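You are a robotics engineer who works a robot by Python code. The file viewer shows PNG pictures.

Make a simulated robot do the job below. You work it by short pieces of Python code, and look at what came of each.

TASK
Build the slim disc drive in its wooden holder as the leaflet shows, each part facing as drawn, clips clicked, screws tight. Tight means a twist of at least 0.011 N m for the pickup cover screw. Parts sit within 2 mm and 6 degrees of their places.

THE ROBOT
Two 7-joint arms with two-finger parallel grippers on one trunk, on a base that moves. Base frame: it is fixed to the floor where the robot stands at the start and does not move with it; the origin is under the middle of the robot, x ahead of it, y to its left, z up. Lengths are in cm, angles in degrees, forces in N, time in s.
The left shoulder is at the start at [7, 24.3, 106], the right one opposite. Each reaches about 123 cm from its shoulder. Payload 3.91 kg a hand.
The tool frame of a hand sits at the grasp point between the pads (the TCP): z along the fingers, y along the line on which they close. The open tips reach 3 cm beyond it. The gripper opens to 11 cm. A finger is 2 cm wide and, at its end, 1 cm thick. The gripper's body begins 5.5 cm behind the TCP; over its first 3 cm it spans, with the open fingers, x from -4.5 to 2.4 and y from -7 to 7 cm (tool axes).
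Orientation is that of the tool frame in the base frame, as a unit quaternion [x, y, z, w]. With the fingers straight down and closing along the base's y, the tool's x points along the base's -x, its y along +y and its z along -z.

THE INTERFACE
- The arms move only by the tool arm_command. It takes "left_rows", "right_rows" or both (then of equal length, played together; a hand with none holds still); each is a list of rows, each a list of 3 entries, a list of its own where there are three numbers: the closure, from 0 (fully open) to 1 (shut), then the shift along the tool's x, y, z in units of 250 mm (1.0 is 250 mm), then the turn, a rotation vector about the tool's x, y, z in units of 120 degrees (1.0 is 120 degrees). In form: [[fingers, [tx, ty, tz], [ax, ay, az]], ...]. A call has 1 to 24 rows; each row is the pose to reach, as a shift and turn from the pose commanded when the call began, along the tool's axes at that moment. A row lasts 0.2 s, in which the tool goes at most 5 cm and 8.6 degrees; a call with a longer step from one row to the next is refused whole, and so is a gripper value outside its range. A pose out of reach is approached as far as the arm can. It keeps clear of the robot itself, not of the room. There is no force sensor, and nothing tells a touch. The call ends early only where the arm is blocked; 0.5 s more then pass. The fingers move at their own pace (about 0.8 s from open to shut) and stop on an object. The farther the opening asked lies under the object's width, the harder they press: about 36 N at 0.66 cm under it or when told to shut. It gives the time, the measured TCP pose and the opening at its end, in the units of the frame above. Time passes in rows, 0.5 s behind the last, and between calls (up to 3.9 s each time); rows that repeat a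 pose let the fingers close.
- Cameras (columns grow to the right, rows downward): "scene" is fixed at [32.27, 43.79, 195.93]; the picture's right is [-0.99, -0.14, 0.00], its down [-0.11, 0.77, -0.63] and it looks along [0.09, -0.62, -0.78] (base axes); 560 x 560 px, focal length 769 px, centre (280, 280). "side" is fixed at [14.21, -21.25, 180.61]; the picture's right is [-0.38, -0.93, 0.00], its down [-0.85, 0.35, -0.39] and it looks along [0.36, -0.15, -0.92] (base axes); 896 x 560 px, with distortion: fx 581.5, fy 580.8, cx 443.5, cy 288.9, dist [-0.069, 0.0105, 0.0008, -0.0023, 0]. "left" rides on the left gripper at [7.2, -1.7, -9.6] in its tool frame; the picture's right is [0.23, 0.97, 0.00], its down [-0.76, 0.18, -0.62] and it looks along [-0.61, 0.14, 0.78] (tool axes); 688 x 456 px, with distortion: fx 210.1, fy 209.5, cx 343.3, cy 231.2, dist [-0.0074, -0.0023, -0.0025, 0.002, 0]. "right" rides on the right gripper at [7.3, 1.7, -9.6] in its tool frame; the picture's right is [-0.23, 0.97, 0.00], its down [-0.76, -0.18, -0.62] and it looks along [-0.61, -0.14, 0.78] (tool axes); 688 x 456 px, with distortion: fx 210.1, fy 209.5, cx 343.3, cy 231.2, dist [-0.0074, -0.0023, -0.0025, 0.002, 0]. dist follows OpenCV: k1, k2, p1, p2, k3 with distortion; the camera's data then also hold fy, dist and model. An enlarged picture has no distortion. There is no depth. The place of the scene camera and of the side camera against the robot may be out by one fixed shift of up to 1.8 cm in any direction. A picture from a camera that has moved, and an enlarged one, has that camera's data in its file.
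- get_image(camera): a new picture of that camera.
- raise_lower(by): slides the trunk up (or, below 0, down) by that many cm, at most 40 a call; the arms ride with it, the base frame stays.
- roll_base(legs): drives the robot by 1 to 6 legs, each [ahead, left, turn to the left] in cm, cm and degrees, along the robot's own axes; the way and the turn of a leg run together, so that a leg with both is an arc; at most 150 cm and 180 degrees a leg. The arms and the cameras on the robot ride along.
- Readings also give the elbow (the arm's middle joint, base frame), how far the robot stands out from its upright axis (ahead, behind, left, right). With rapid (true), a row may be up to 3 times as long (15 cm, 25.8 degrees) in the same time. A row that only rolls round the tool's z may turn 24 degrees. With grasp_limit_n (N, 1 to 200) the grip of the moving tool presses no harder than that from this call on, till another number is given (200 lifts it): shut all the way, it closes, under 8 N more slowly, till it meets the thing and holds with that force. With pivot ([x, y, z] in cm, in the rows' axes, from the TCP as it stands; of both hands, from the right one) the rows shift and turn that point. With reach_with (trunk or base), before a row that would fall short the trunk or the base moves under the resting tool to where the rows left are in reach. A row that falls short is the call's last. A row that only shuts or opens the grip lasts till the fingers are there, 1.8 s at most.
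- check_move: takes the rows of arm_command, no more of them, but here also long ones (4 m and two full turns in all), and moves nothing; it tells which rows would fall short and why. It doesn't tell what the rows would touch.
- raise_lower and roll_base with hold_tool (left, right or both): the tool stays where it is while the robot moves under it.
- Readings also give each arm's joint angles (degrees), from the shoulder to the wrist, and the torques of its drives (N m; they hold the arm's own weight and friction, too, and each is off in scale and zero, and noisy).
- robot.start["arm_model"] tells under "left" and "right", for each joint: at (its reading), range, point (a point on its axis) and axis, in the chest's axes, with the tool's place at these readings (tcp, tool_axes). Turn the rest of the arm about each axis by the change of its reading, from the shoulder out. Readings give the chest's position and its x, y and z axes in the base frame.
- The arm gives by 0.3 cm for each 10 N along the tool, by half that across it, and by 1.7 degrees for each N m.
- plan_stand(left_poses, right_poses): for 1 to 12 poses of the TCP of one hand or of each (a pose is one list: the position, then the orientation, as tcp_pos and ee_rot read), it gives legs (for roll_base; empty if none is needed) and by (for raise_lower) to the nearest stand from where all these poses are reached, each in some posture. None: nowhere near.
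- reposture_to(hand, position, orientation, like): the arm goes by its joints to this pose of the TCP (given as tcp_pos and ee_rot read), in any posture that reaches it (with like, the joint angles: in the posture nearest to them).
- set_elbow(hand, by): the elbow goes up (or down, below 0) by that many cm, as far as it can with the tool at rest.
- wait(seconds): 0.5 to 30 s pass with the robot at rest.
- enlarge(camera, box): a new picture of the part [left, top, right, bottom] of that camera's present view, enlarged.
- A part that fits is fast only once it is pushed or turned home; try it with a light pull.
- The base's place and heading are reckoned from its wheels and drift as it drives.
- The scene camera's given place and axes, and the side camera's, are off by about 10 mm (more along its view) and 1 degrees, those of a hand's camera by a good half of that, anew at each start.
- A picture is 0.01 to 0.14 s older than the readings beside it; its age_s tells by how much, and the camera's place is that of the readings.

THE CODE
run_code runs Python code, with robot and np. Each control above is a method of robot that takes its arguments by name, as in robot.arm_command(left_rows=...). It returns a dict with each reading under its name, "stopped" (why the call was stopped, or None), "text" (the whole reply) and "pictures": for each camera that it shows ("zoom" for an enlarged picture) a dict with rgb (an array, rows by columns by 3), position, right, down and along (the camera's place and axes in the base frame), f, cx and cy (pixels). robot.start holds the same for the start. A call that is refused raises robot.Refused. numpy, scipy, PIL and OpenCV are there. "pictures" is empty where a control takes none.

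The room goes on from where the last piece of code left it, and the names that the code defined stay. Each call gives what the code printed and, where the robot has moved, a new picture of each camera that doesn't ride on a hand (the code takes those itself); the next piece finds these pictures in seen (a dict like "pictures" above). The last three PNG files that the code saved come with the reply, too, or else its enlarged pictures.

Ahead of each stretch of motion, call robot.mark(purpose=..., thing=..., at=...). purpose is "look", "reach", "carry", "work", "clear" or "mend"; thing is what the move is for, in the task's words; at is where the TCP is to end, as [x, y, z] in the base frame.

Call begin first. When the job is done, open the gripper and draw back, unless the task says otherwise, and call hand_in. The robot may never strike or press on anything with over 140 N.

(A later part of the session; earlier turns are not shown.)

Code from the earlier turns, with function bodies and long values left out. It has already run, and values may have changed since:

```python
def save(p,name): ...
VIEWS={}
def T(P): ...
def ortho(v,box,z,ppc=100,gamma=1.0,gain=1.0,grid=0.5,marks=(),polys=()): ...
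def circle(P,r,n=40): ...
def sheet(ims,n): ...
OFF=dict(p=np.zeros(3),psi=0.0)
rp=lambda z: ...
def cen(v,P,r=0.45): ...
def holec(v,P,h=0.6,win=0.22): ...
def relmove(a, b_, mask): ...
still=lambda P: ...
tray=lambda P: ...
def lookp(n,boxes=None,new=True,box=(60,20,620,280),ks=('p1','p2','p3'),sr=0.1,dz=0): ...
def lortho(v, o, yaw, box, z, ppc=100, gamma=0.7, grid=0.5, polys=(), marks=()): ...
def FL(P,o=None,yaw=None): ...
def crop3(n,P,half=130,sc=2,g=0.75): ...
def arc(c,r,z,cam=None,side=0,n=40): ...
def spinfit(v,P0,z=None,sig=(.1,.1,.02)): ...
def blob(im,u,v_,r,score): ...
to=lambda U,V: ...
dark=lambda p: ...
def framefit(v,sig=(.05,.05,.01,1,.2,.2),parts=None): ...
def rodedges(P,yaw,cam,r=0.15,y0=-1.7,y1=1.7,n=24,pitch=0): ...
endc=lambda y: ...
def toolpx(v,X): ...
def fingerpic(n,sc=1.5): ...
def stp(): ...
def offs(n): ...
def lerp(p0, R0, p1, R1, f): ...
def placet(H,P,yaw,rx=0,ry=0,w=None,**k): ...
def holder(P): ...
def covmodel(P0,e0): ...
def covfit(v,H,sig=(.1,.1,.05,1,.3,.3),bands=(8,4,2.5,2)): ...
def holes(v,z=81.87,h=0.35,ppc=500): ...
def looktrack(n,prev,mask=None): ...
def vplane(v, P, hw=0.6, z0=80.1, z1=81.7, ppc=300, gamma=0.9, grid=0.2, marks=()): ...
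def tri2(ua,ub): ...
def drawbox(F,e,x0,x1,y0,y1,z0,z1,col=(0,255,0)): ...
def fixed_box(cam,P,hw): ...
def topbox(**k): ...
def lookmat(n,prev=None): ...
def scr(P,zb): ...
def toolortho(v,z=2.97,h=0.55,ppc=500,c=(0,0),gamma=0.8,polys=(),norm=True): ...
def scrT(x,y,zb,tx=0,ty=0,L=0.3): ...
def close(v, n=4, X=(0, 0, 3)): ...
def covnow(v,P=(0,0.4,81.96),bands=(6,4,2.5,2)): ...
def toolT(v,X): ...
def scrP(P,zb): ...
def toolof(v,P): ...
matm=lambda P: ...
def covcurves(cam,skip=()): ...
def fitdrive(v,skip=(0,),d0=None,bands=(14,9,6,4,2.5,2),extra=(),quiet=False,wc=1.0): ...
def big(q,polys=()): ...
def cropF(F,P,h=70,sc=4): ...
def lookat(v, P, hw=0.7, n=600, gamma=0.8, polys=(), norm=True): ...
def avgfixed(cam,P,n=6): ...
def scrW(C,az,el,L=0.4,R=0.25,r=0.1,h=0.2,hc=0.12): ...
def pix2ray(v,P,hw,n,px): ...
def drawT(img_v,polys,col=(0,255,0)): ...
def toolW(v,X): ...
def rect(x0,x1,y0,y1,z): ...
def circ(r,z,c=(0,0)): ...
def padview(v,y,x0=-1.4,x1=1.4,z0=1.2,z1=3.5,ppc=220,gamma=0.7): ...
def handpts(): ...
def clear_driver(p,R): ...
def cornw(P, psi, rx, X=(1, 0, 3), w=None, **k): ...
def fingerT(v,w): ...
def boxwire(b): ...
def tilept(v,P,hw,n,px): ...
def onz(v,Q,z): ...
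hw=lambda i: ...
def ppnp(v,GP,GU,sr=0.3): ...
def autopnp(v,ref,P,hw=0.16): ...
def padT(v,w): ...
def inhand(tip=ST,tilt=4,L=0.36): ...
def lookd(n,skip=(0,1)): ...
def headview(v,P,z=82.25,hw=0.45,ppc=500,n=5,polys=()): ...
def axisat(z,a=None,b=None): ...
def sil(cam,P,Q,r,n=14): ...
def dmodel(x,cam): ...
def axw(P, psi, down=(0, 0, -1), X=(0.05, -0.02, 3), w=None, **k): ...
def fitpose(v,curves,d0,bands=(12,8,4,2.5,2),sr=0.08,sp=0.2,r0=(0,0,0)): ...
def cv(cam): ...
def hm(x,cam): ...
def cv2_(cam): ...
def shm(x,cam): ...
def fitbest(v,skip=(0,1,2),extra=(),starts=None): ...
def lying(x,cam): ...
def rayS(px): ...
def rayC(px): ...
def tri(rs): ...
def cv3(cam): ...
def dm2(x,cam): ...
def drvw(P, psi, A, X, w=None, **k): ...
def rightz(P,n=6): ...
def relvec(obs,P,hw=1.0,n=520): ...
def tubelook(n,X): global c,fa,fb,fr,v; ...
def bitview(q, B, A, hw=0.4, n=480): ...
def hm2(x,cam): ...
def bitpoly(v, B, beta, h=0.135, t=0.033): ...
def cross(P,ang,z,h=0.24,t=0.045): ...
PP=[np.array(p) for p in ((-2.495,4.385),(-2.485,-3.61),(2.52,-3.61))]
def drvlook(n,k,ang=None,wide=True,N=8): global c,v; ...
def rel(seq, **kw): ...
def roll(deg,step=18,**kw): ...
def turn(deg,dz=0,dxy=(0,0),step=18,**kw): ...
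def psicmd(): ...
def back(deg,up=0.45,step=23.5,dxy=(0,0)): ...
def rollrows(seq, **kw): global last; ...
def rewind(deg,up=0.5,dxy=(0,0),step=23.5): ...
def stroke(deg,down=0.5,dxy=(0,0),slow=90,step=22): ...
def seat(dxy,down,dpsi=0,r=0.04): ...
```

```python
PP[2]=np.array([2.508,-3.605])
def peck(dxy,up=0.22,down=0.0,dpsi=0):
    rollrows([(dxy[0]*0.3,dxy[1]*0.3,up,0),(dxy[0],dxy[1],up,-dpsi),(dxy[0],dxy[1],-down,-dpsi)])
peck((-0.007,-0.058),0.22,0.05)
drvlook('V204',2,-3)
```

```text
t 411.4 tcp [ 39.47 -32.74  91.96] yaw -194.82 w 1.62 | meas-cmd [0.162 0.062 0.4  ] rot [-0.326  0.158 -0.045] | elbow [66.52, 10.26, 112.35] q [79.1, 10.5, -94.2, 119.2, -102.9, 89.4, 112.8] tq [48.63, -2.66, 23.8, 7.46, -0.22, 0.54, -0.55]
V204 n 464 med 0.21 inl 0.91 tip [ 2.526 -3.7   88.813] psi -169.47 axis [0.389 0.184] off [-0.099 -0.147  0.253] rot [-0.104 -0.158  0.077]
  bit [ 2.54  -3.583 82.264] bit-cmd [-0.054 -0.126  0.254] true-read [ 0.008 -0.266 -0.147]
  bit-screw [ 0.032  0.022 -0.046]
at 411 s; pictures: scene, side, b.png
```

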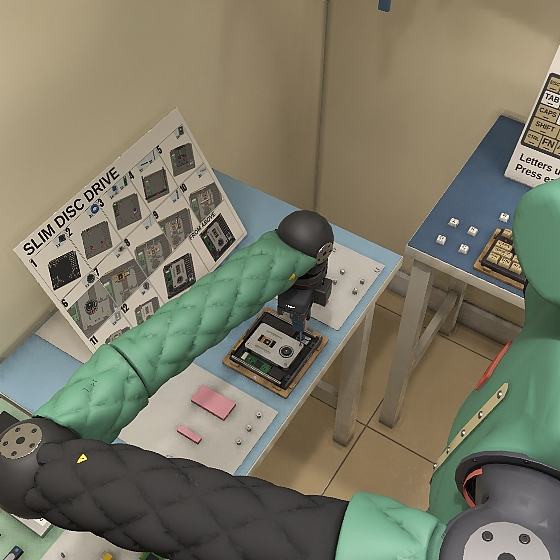

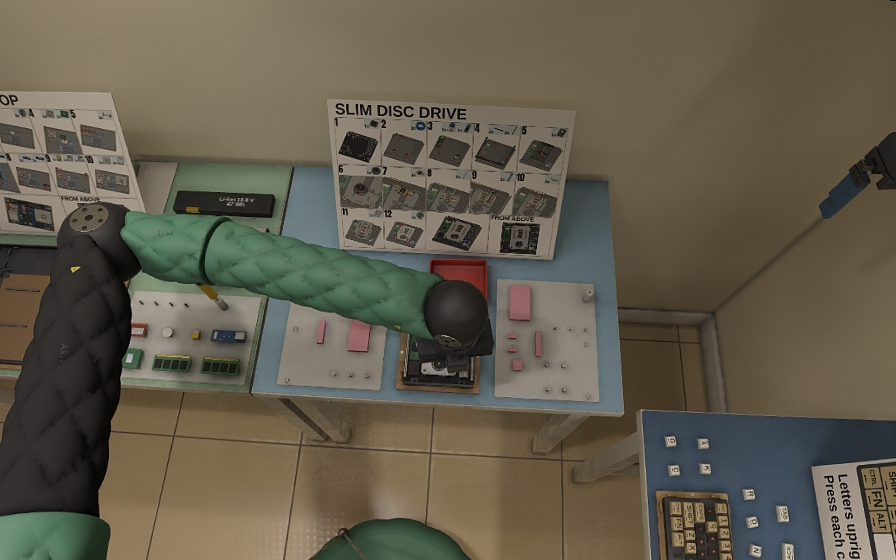

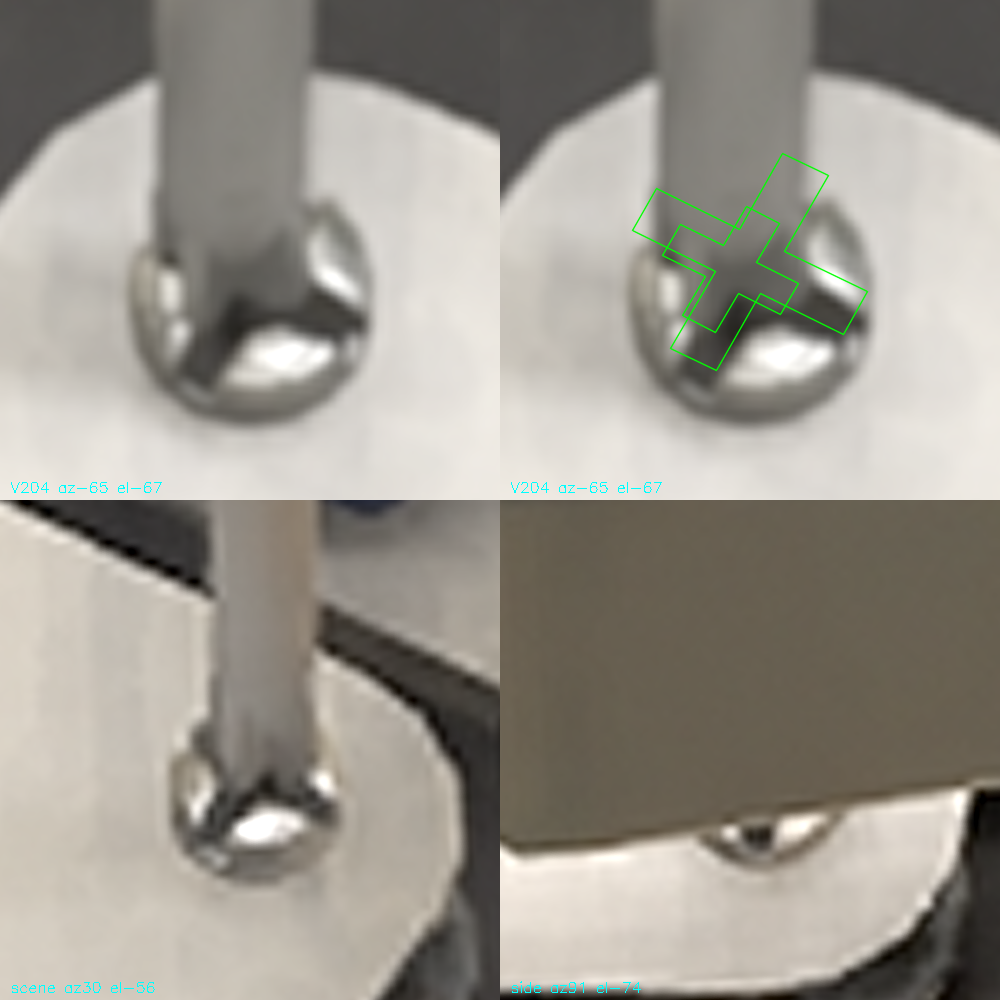

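```python
dx,dy=-0.033,-0.008
rollrows([(dx*0.3,dy*0.3,0.27,0),(dx,dy,0.27,0),(dx,dy,-0.1,0),(dx,dy,-0.18,6)]+[(dx,dy,-0.18,a) for a in np.linspace(6,140,8)[1:]])
OFF.update(p=np.array([-0.1,-0.15,0.3]))
drvlook('V205',2)
```

```text
t 414.1 tcp [ 39.4  -32.65  91.61] yaw 25.07 w 1.62 | meas-cmd [0.085 0.119 0.23 ] rot [-0.137  0.087 -0.156] | elbow [67.06, 8.61, 119.99] q [87.8, 9.3, -101.5, 119.3, -98.4, 80.5, -25.5] tq [49.21, -2.45, 23.35, 6.71, 0.06, 0.2, -0.03]
V205 n 421 med 0.22 inl 0.90 tip [ 2.414 -3.579 88.703] psi 50.58 axis [0.281 0.042] off [-0.178 -0.018  0.323] rot [-0.135 -0.004  0.239]
  bit [ 2.531 -3.628 82.154] bit-cmd [-0.146 -0.013  0.324] true-read [-0.042 -0.043  0.093]
  bit-screw [ 0.023 -0.023 -0.156]
at 414 s; pictures: scene, side, b.png
```

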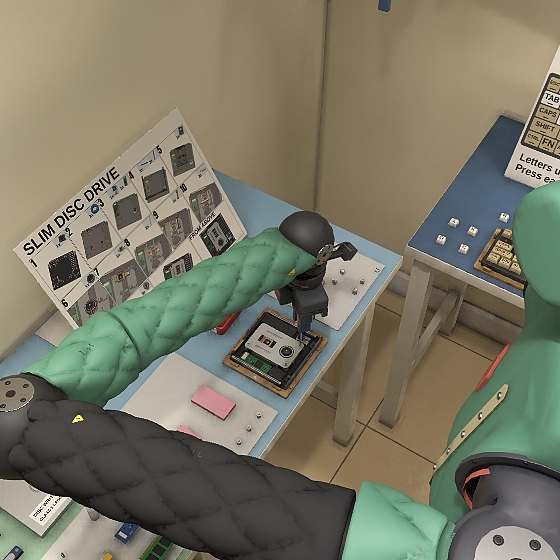

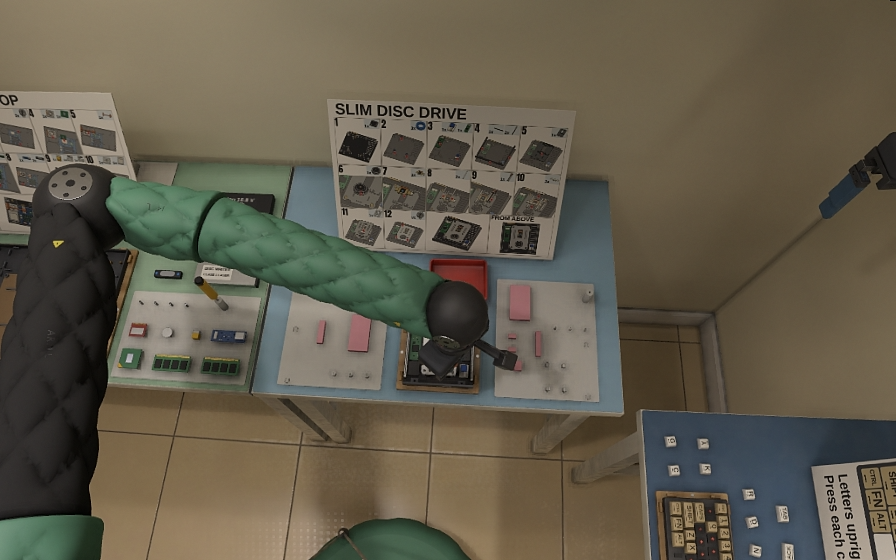

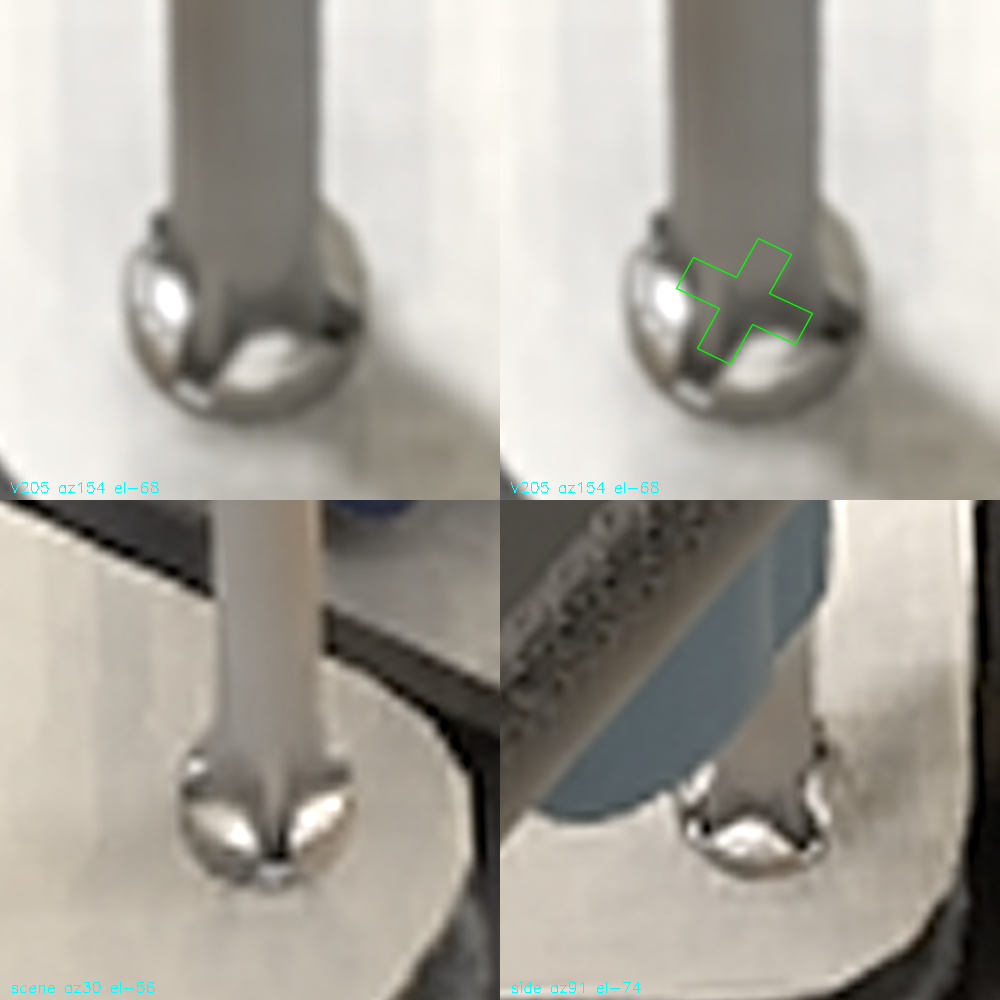

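```python
rollrows([(0,0,-0.03,6)]+[(0,0,-0.03,a) for a in np.linspace(6,139,9)[1:]])
OFF.update(p=np.array([0.0,-0.13,0.3]))
drvlook('V206',2)
```

```text
t 416.3 tcp [ 39.49 -32.77  91.67] yaw -113.99 w 1.62 | meas-cmd [ 0.175 -0.001  0.32 ] rot [-0.188  0.288 -0.212] | elbow [66.72, 7.71, 124.35] q [93.4, 8.0, -106.0, 119.1, -95.0, 74.3, -164.3] tq [49.1, 0.52, 20.67, 4.75, -0.33, 0.72, -0.24]
V206 n 515 med 0.25 inl 0.77 tip [ 2.564 -3.549 88.654] psi -88.68 axis [ 0.202 -0.293] off [-0.027  0.012  0.304] rot [0.13  0.064 0.031]
  bit [ 2.488 -3.597 82.104] bit-cmd [-0.004 -0.021  0.304] true-read [ 0.031 -0.137 -0.016]
  bit-screw [-0.02   0.008 -0.206]
at 416 s; pictures: scene, side, b.png
```

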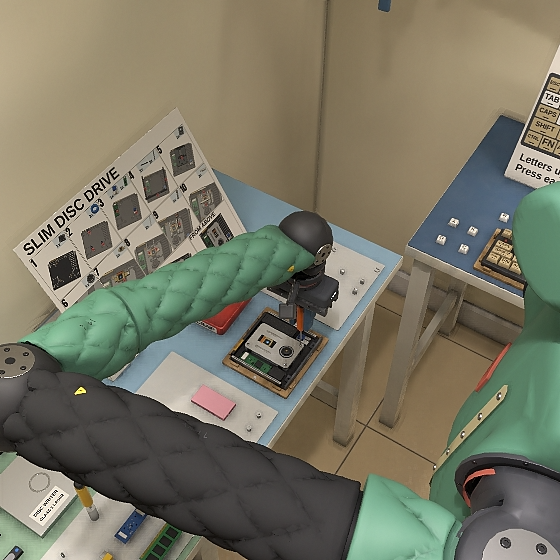

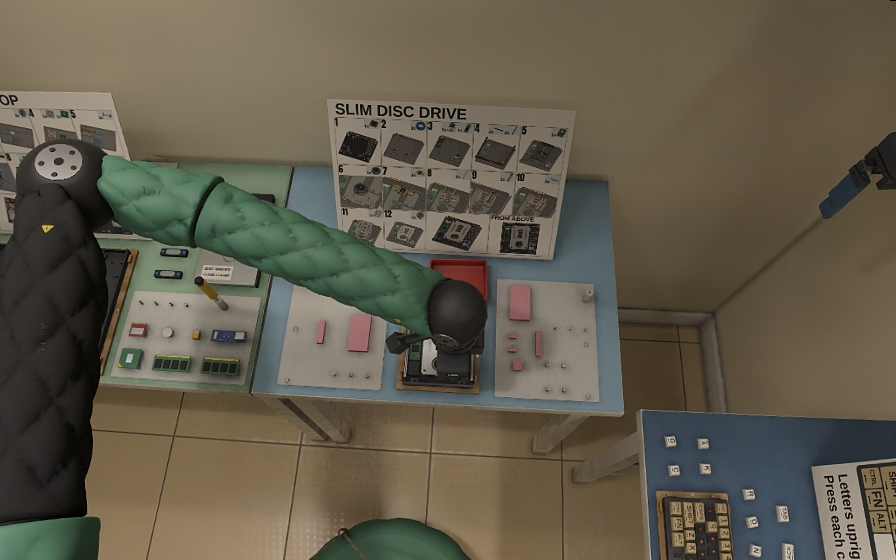

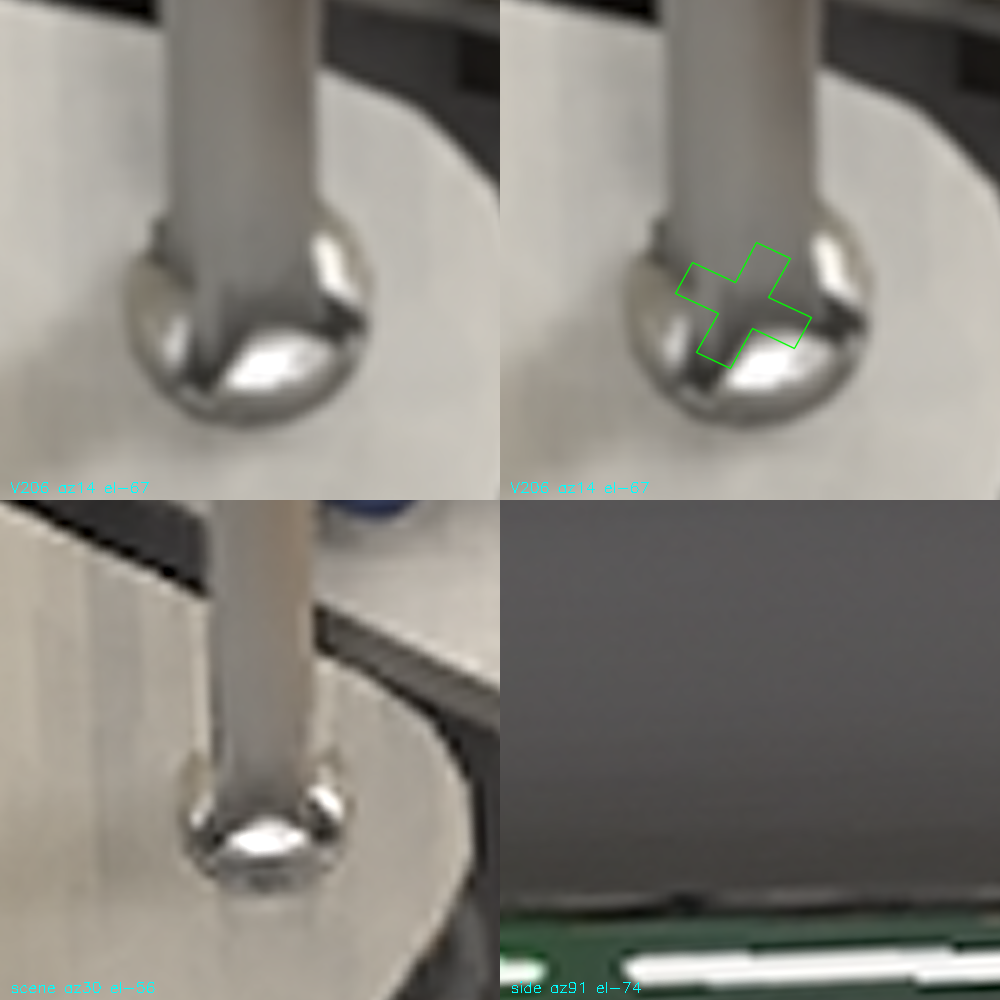

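```python
def recock(deg,up=0.6,dxy=(0,0),end=0.1,step=23.5):
    n=int(np.ceil((deg-12)/step))
    rollrows([(0,0,up,0),(dxy[0],dxy[1],up,-6)]+[(dxy[0],dxy[1],up,-(6+(deg-12)*(i+1)/n)) for i in range(n)]+[(dxy[0],dxy[1],up-0.1,-deg),(dxy[0],dxy[1],(up+end)/2,-deg),(dxy[0],dxy[1],end,-deg)])
recock(270)
OFF.update(p=np.array([-0.06,-0.15,0.25]))
drvlook('V207',2,-13)
```

```text
t 419.6 tcp [ 39.36 -32.71  91.85] yaw -203.65 w 1.62 | meas-cmd [0.045 0.059 0.4  ] rot [0.295 0.289 0.12 ] | elbow [66.67, 9.45, 114.12] q [81.0, 10.1, -96.0, 118.9, -101.5, 87.6, 104.2] tq [50.37, -2.42, 23.81, 5.98, -0.57, 0.29, -0.44]
V207 n 480 med 0.22 inl 0.92 tip [ 2.579 -3.786 88.782] psi -178.42 axis [-0.109 -0.179] off [-0.013 -0.225  0.332] rot [-0.12  -0.174 -0.039]
  bit [ 2.551 -3.707 82.232] bit-cmd [-0.026 -0.245  0.332] true-read [ 0.067 -0.22  -0.068]
  bit-screw [ 0.043 -0.102 -0.078]
at 420 s; pictures: scene, side, b.png
```

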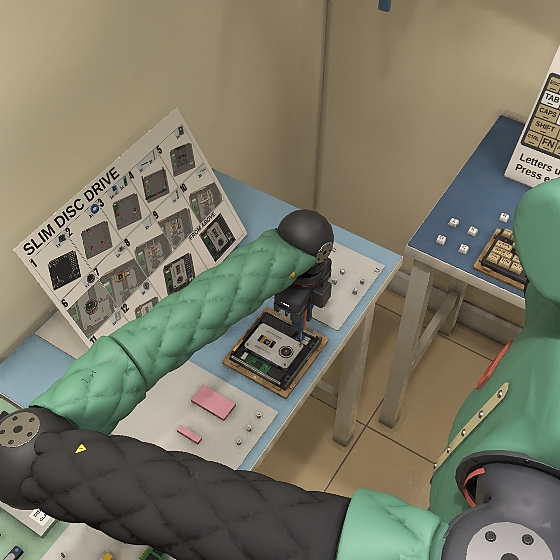

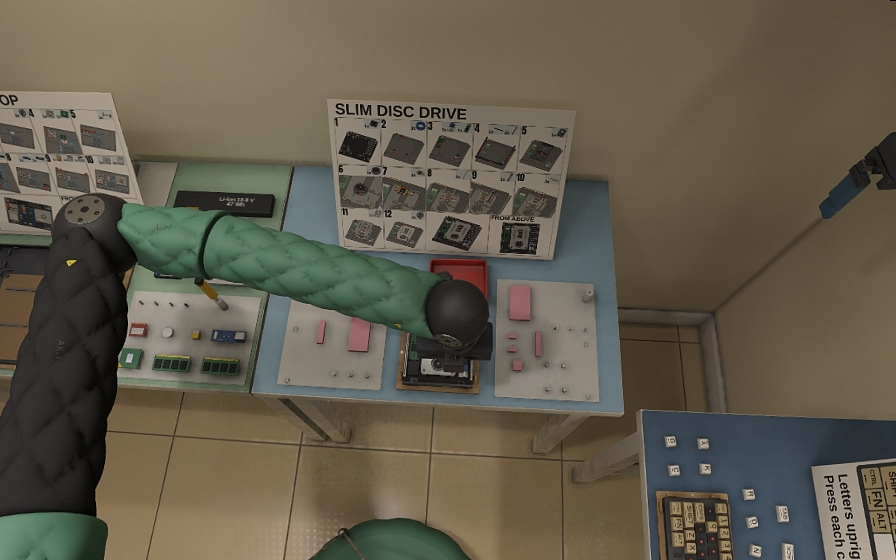

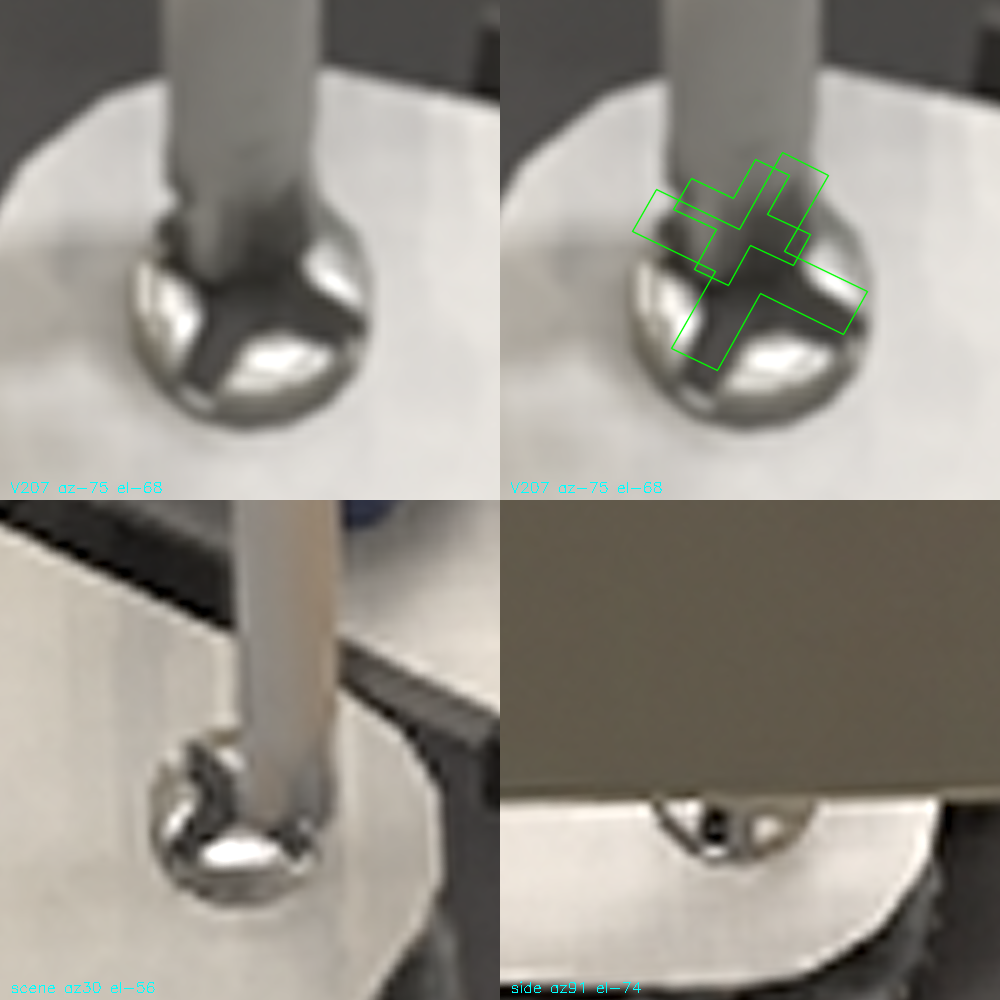

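```python
def peckturn(dx,dy,deg,up=0.32,down=0.18,step=16):
    n=max(1,int(np.ceil((deg-6)/step)))
    rollrows([(dx*0.3,dy*0.3,up,0),(dx,dy,up,0),(dx,dy,-down*0.4,0),(dx,dy,-down,6)]+[(dx,dy,-down,a) for a in np.linspace(6,deg,n+1)[1:]])
peckturn(-0.047,0.112,60)
OFF.update(p=np.array([-0.1,-0.2,0.35]))
drvlook('V208',2)
```

```text
t 421.6 tcp [ 39.52 -32.67  91.84] yaw -263.51 w 1.62 | meas-cmd [0.084 0.104 0.57 ] rot [-0.179  0.315  0.259] | elbow [67.07, 9.45, 117.51] q [85.2, 9.9, -99.1, 119.1, -99.4, 83.2, 45.2] tq [47.34, -0.8, 19.3, 6.23, -0.42, 0.52, -0.47]
V208 n 484 med 0.27 inl 0.94 tip [ 2.47  -3.656 88.75 ] psi -238.21 axis [0.113 0.203] off [-0.074 -0.207  0.48 ] rot [-0.008 -0.45   0.031]
  bit [ 2.562 -3.57  82.2  ] bit-cmd [-0.062 -0.184  0.48 ] true-read [ 0.04  -0.228 -0.09 ]
  bit-screw [ 0.054  0.035 -0.11 ]
at 422 s; pictures: scene, side, b.png
```

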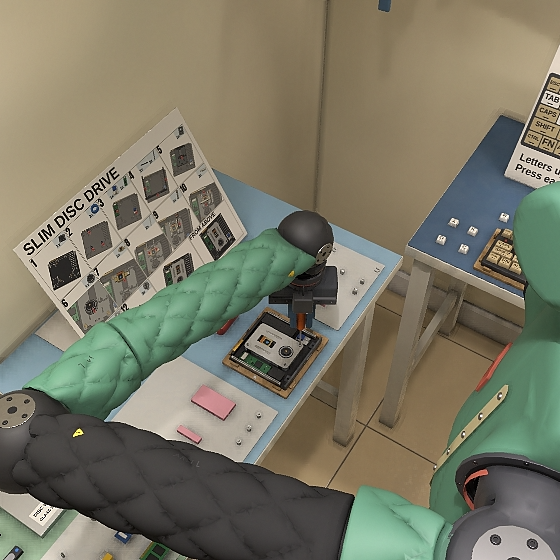

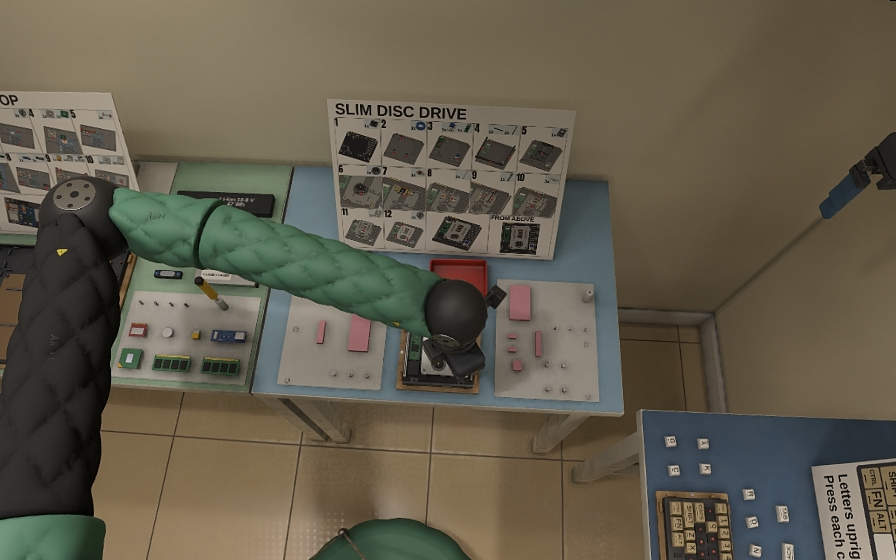

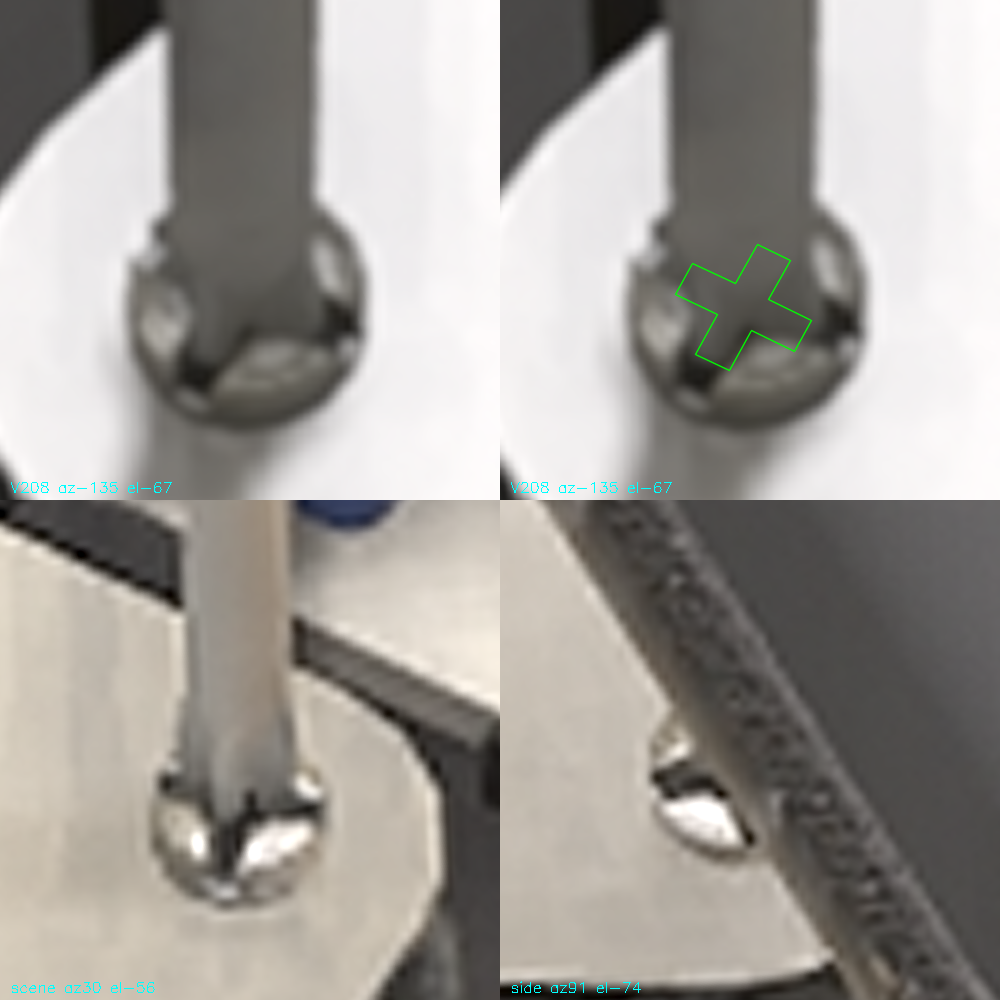

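```python
peck((-0.02,-0.033),0.45,-0.05)
drvlook('V209',2)
```

```text
t 422.4 tcp [ 39.48 -32.49  91.78] yaw -263.35 w 1.62 | meas-cmd [0.065 0.252 0.46 ] rot [-0.332  0.144  0.421] | elbow [67.11, 9.23, 117.33] q [85.1, 10.0, -99.2, 119.3, -99.7, 83.2, 45.4] tq [50.08, -1.93, 23.42, 6.25, -0.36, 0.46, -0.38]
V209 n 508 med 0.28 inl 0.89 tip [ 2.416 -3.68  88.644] psi -238.16 axis [0.286 0.183] off [-0.108 -0.198  0.324] rot [-0.004 -0.187 -0.08 ]
  bit [ 2.528 -3.596 82.094] bit-cmd [-0.076 -0.177  0.324] true-read [ 0.128 -0.15  -0.136]
  bit-screw [ 0.02   0.009 -0.216]
at 422 s; pictures: scene, side, b.png
```

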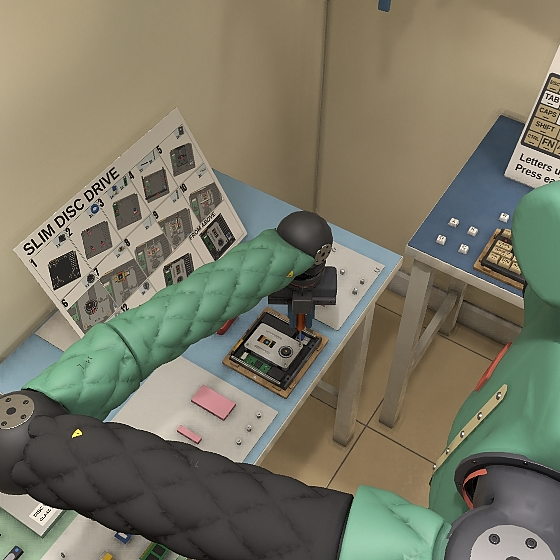

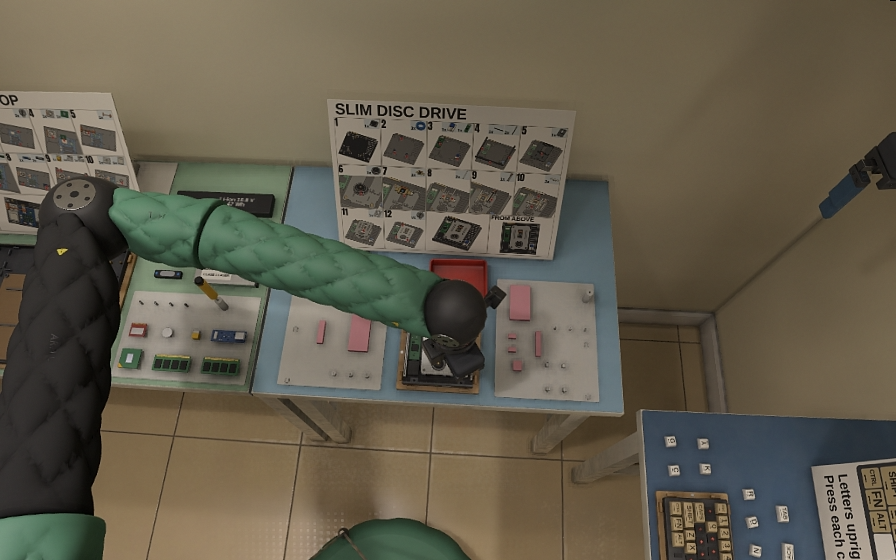

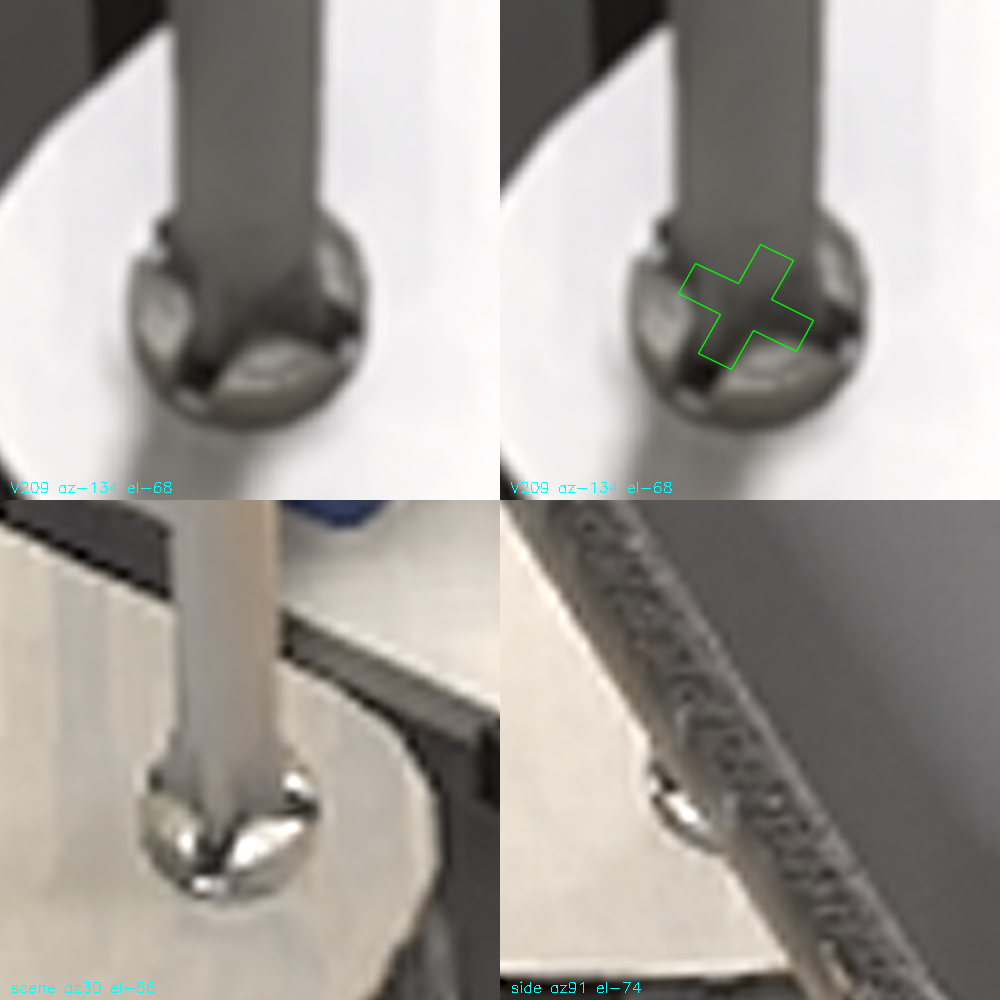

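```python
rollrows([(0,0,-0.1,6)]+[(0,0,-0.1,a) for a in (18,31,44,57,70)])
drvlook('V210',2)
```

```text
t 424.1 tcp [ 39.51 -32.5   91.76] yaw 26.49 w 1.62 | meas-cmd [0.095 0.242 0.54 ] rot [-0.223 -0.052  0.261] | elbow [66.75, 8.82, 120.55] q [88.4, 9.3, -102.3, 119.1, -98.2, 79.4, -24.3] tq [47.08, -1.36, 21.32, 6.77, -0.16, 0.24, -0.26]
V210 n 415 med 0.25 inl 0.94 tip [ 2.402 -3.581 88.644] psi 51.79 axis [0.322 0.082] off [-0.122 -0.098  0.424] rot [-0.103  0.116  0.03 ]
  bit [ 2.525 -3.624 82.094] bit-cmd [-0.085 -0.089  0.424] true-read [ 0.128 -0.089 -0.116]
  bit-screw [ 0.017 -0.019 -0.216]
at 424 s; pictures: scene, side, b.png
```

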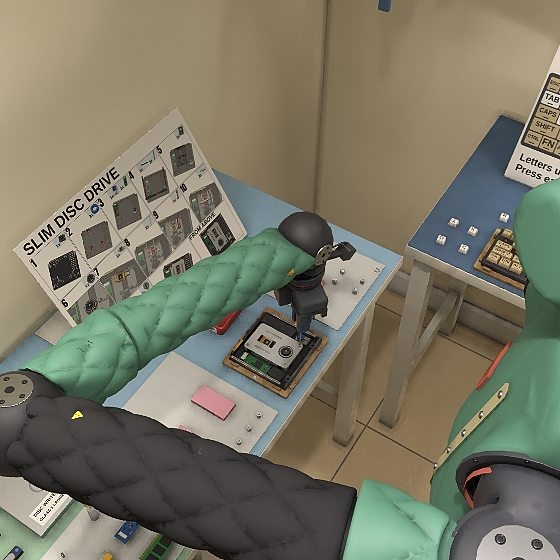

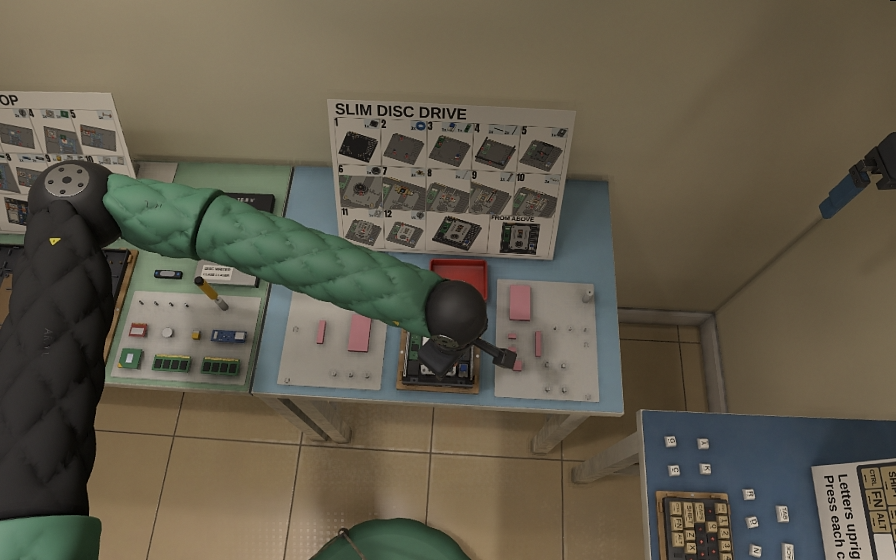

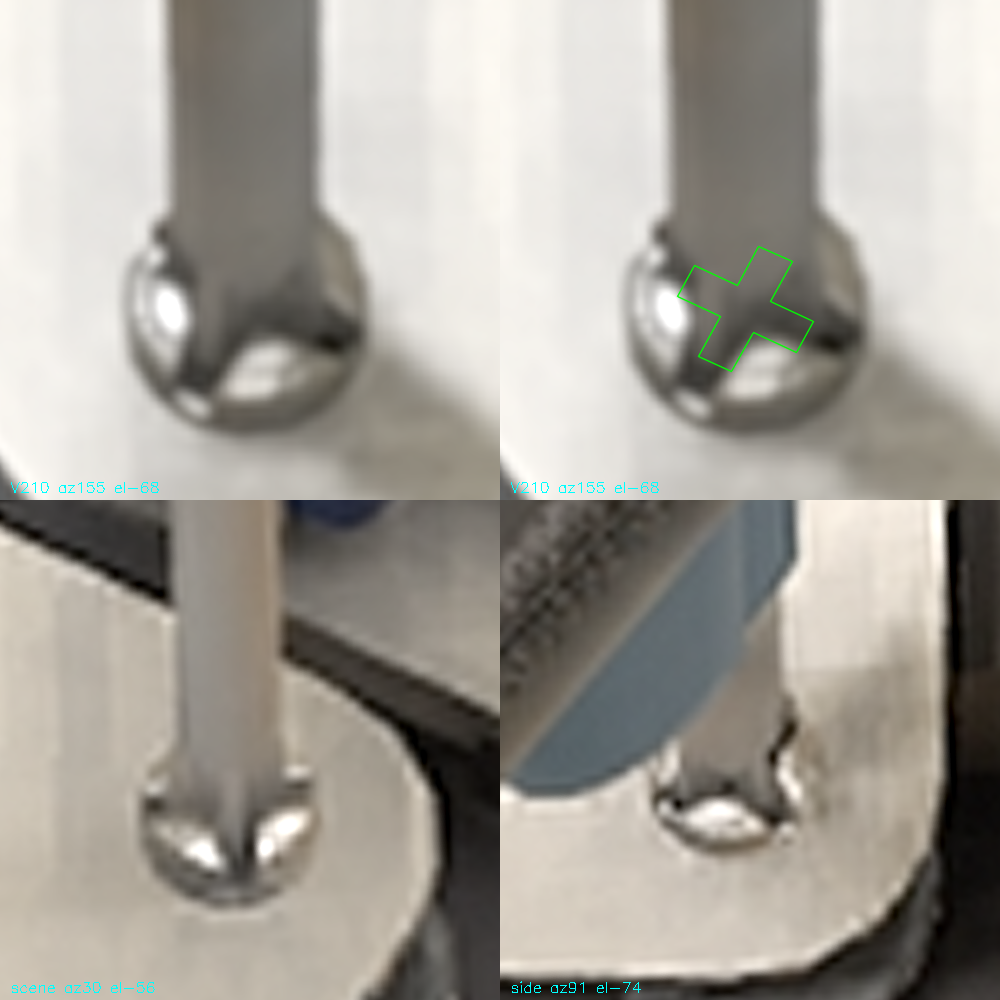

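```python
rollrows([(0,0,0,a) for a in (14,28,42,56,70)])
OFF.update(p=np.array([-0.03,-0.08,0.42]))
drvlook('V211',2)
```

```text
t 425.4 tcp [ 39.51 -32.5   91.76] yaw -43.69 w 1.62 | meas-cmd [0.095 0.242 0.54 ] rot [-0.362  0.022  0.086] | elbow [66.8, 8.23, 123.23] q [92.0, 8.6, -104.7, 119.4, -96.1, 75.9, -94.0] tq [48.59, 0.44, 20.92, 2.94, -0.15, 0.46, -0.4]
V211 n 464 med 0.26 inl 0.92 tip [ 2.505 -3.524 88.582] psi -18.36 axis [0.208 0.15 ] off [-0.019 -0.042  0.362] rot [ 0.11  -0.068  0.058]
  bit [ 2.509 -3.606 82.032] bit-cmd [ 0.005 -0.025  0.362] true-read [ 0.223 -0.032 -0.178]
  bit-screw [ 0.001 -0.001 -0.278]
at 425 s; pictures: scene, side, b.png
```

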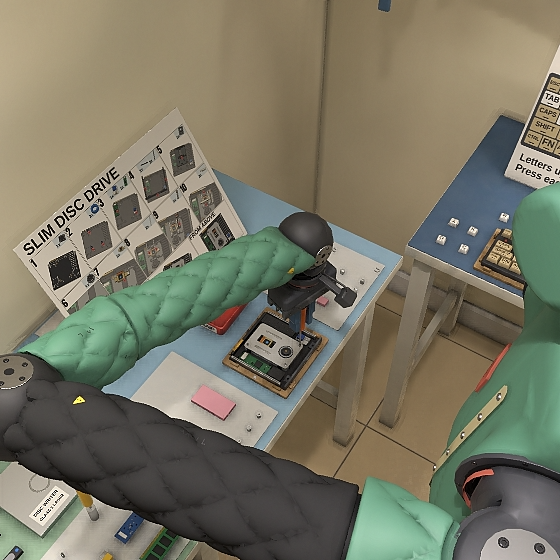

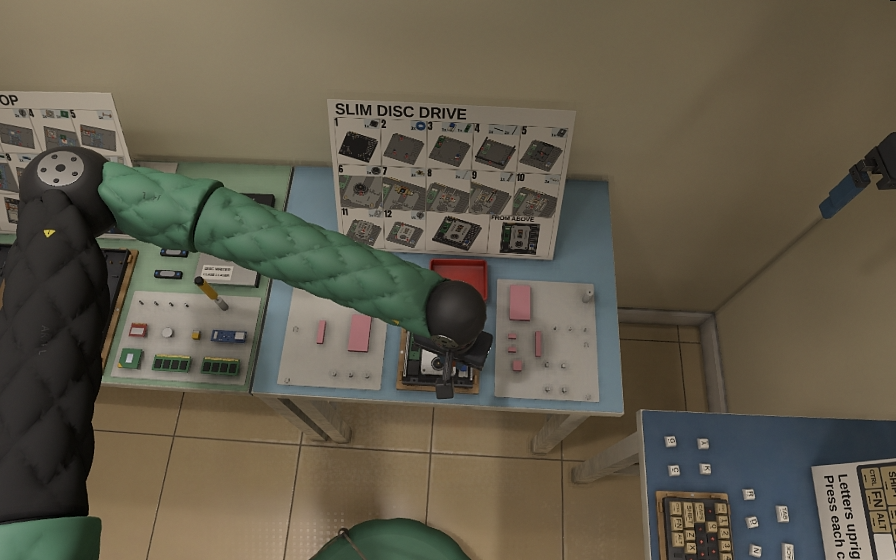

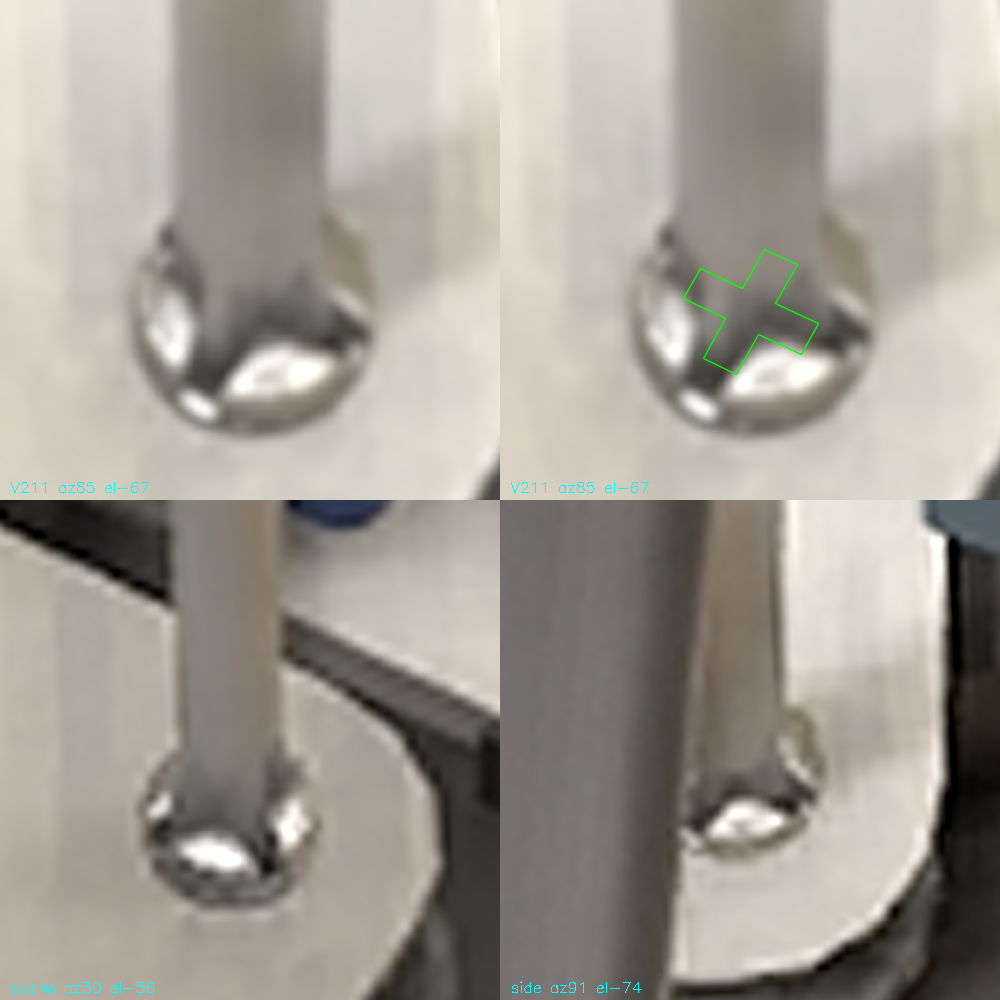

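```python
rollrows([(0,0,0,a) for a in (14,29,44,59,73)])
OFF.update(p=np.array([0.03,-0.08,0.40]))
drvlook('V212',2)
```

```text
t 426.8 tcp [ 39.56 -32.67  91.69] yaw -116.40 w 1.62 | meas-cmd [0.145 0.072 0.47 ] rot [0.038 0.158 0.371] | elbow [66.64, 7.29, 125.17] q [94.4, 7.8, -106.5, 119.1, -94.3, 73.9, -166.6] tq [49.15, -0.26, 20.5, 3.66, -0.74, 0.3, -0.19]
V212 n 513 med 0.31 inl 0.82 tip [ 2.6   -3.562 88.615] psi -91.03 axis [-0.05  -0.227] off [ 0.076 -0.08   0.395] rot [0.106 0.026 0.098]
  bit [ 2.494 -3.598 82.065] bit-cmd [ 0.07  -0.107  0.395] true-read [ 0.201 -0.172 -0.075]
  bit-screw [-0.014  0.007 -0.245]
at 427 s; pictures: scene, side, b.png
```

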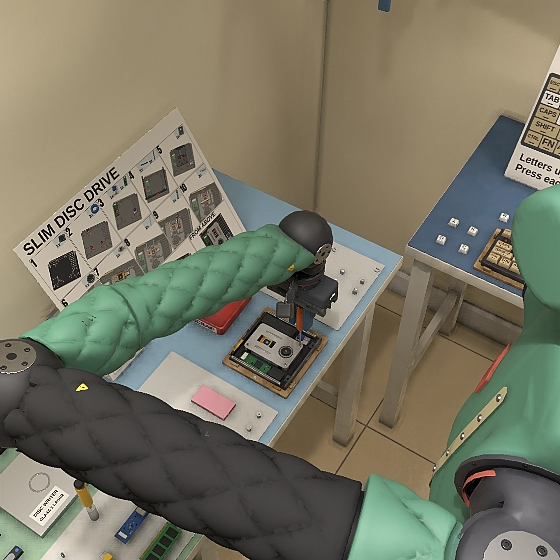

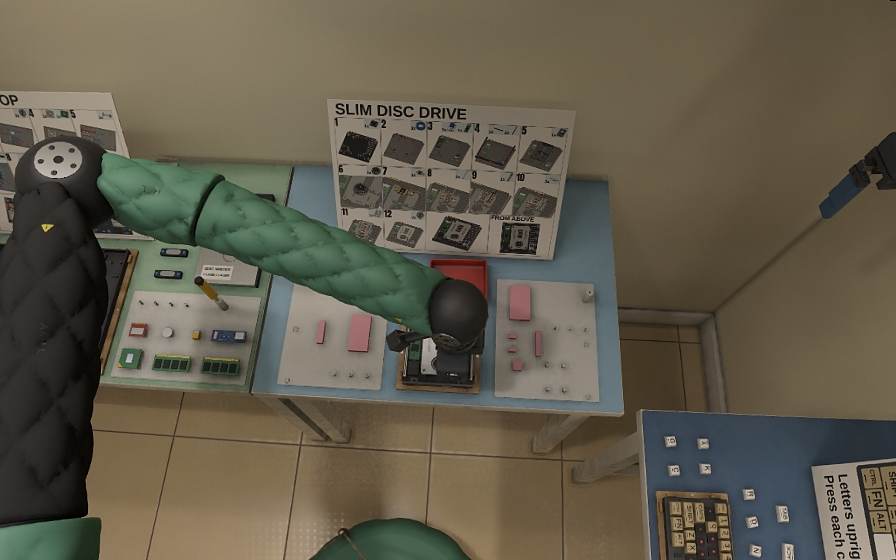

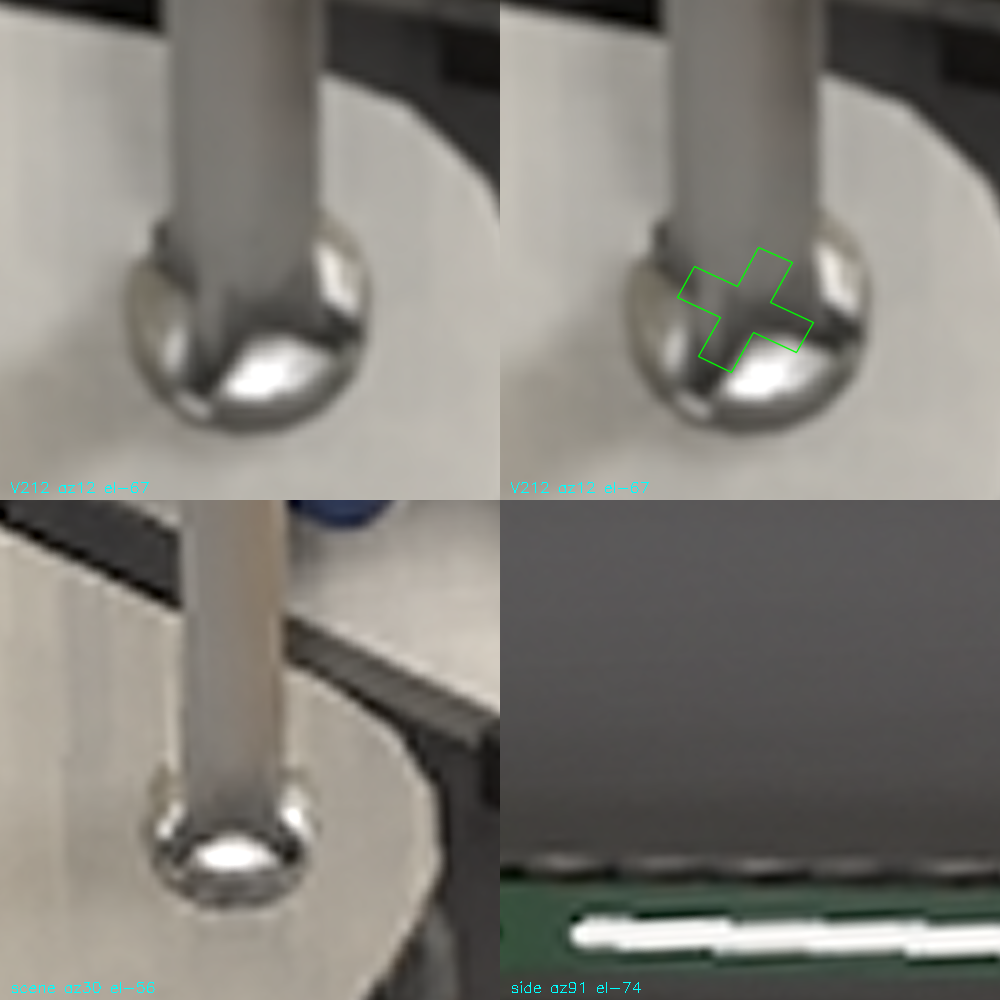

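```python
ims=[]
for n in ('V191','V197','V202','V207','V212'):
    q=VIEWS[n]['fa']
    ims.append(ortho(q,(1.6,-4.6,3.5,-2.7),81.96,ppc=200,gamma=0.9,grid=0.2,polys=[circle([2.508,-3.605,81.96],0.25),np.array([[3.1,-2.7,81.96],[3.1,-4.195,81.96],[1.6,-4.195,81.96],[3.1,-4.195,81.96]])]))
save(sheet(ims,3),'a.png')
```

```text
at 427 s; pictures: a.png
```

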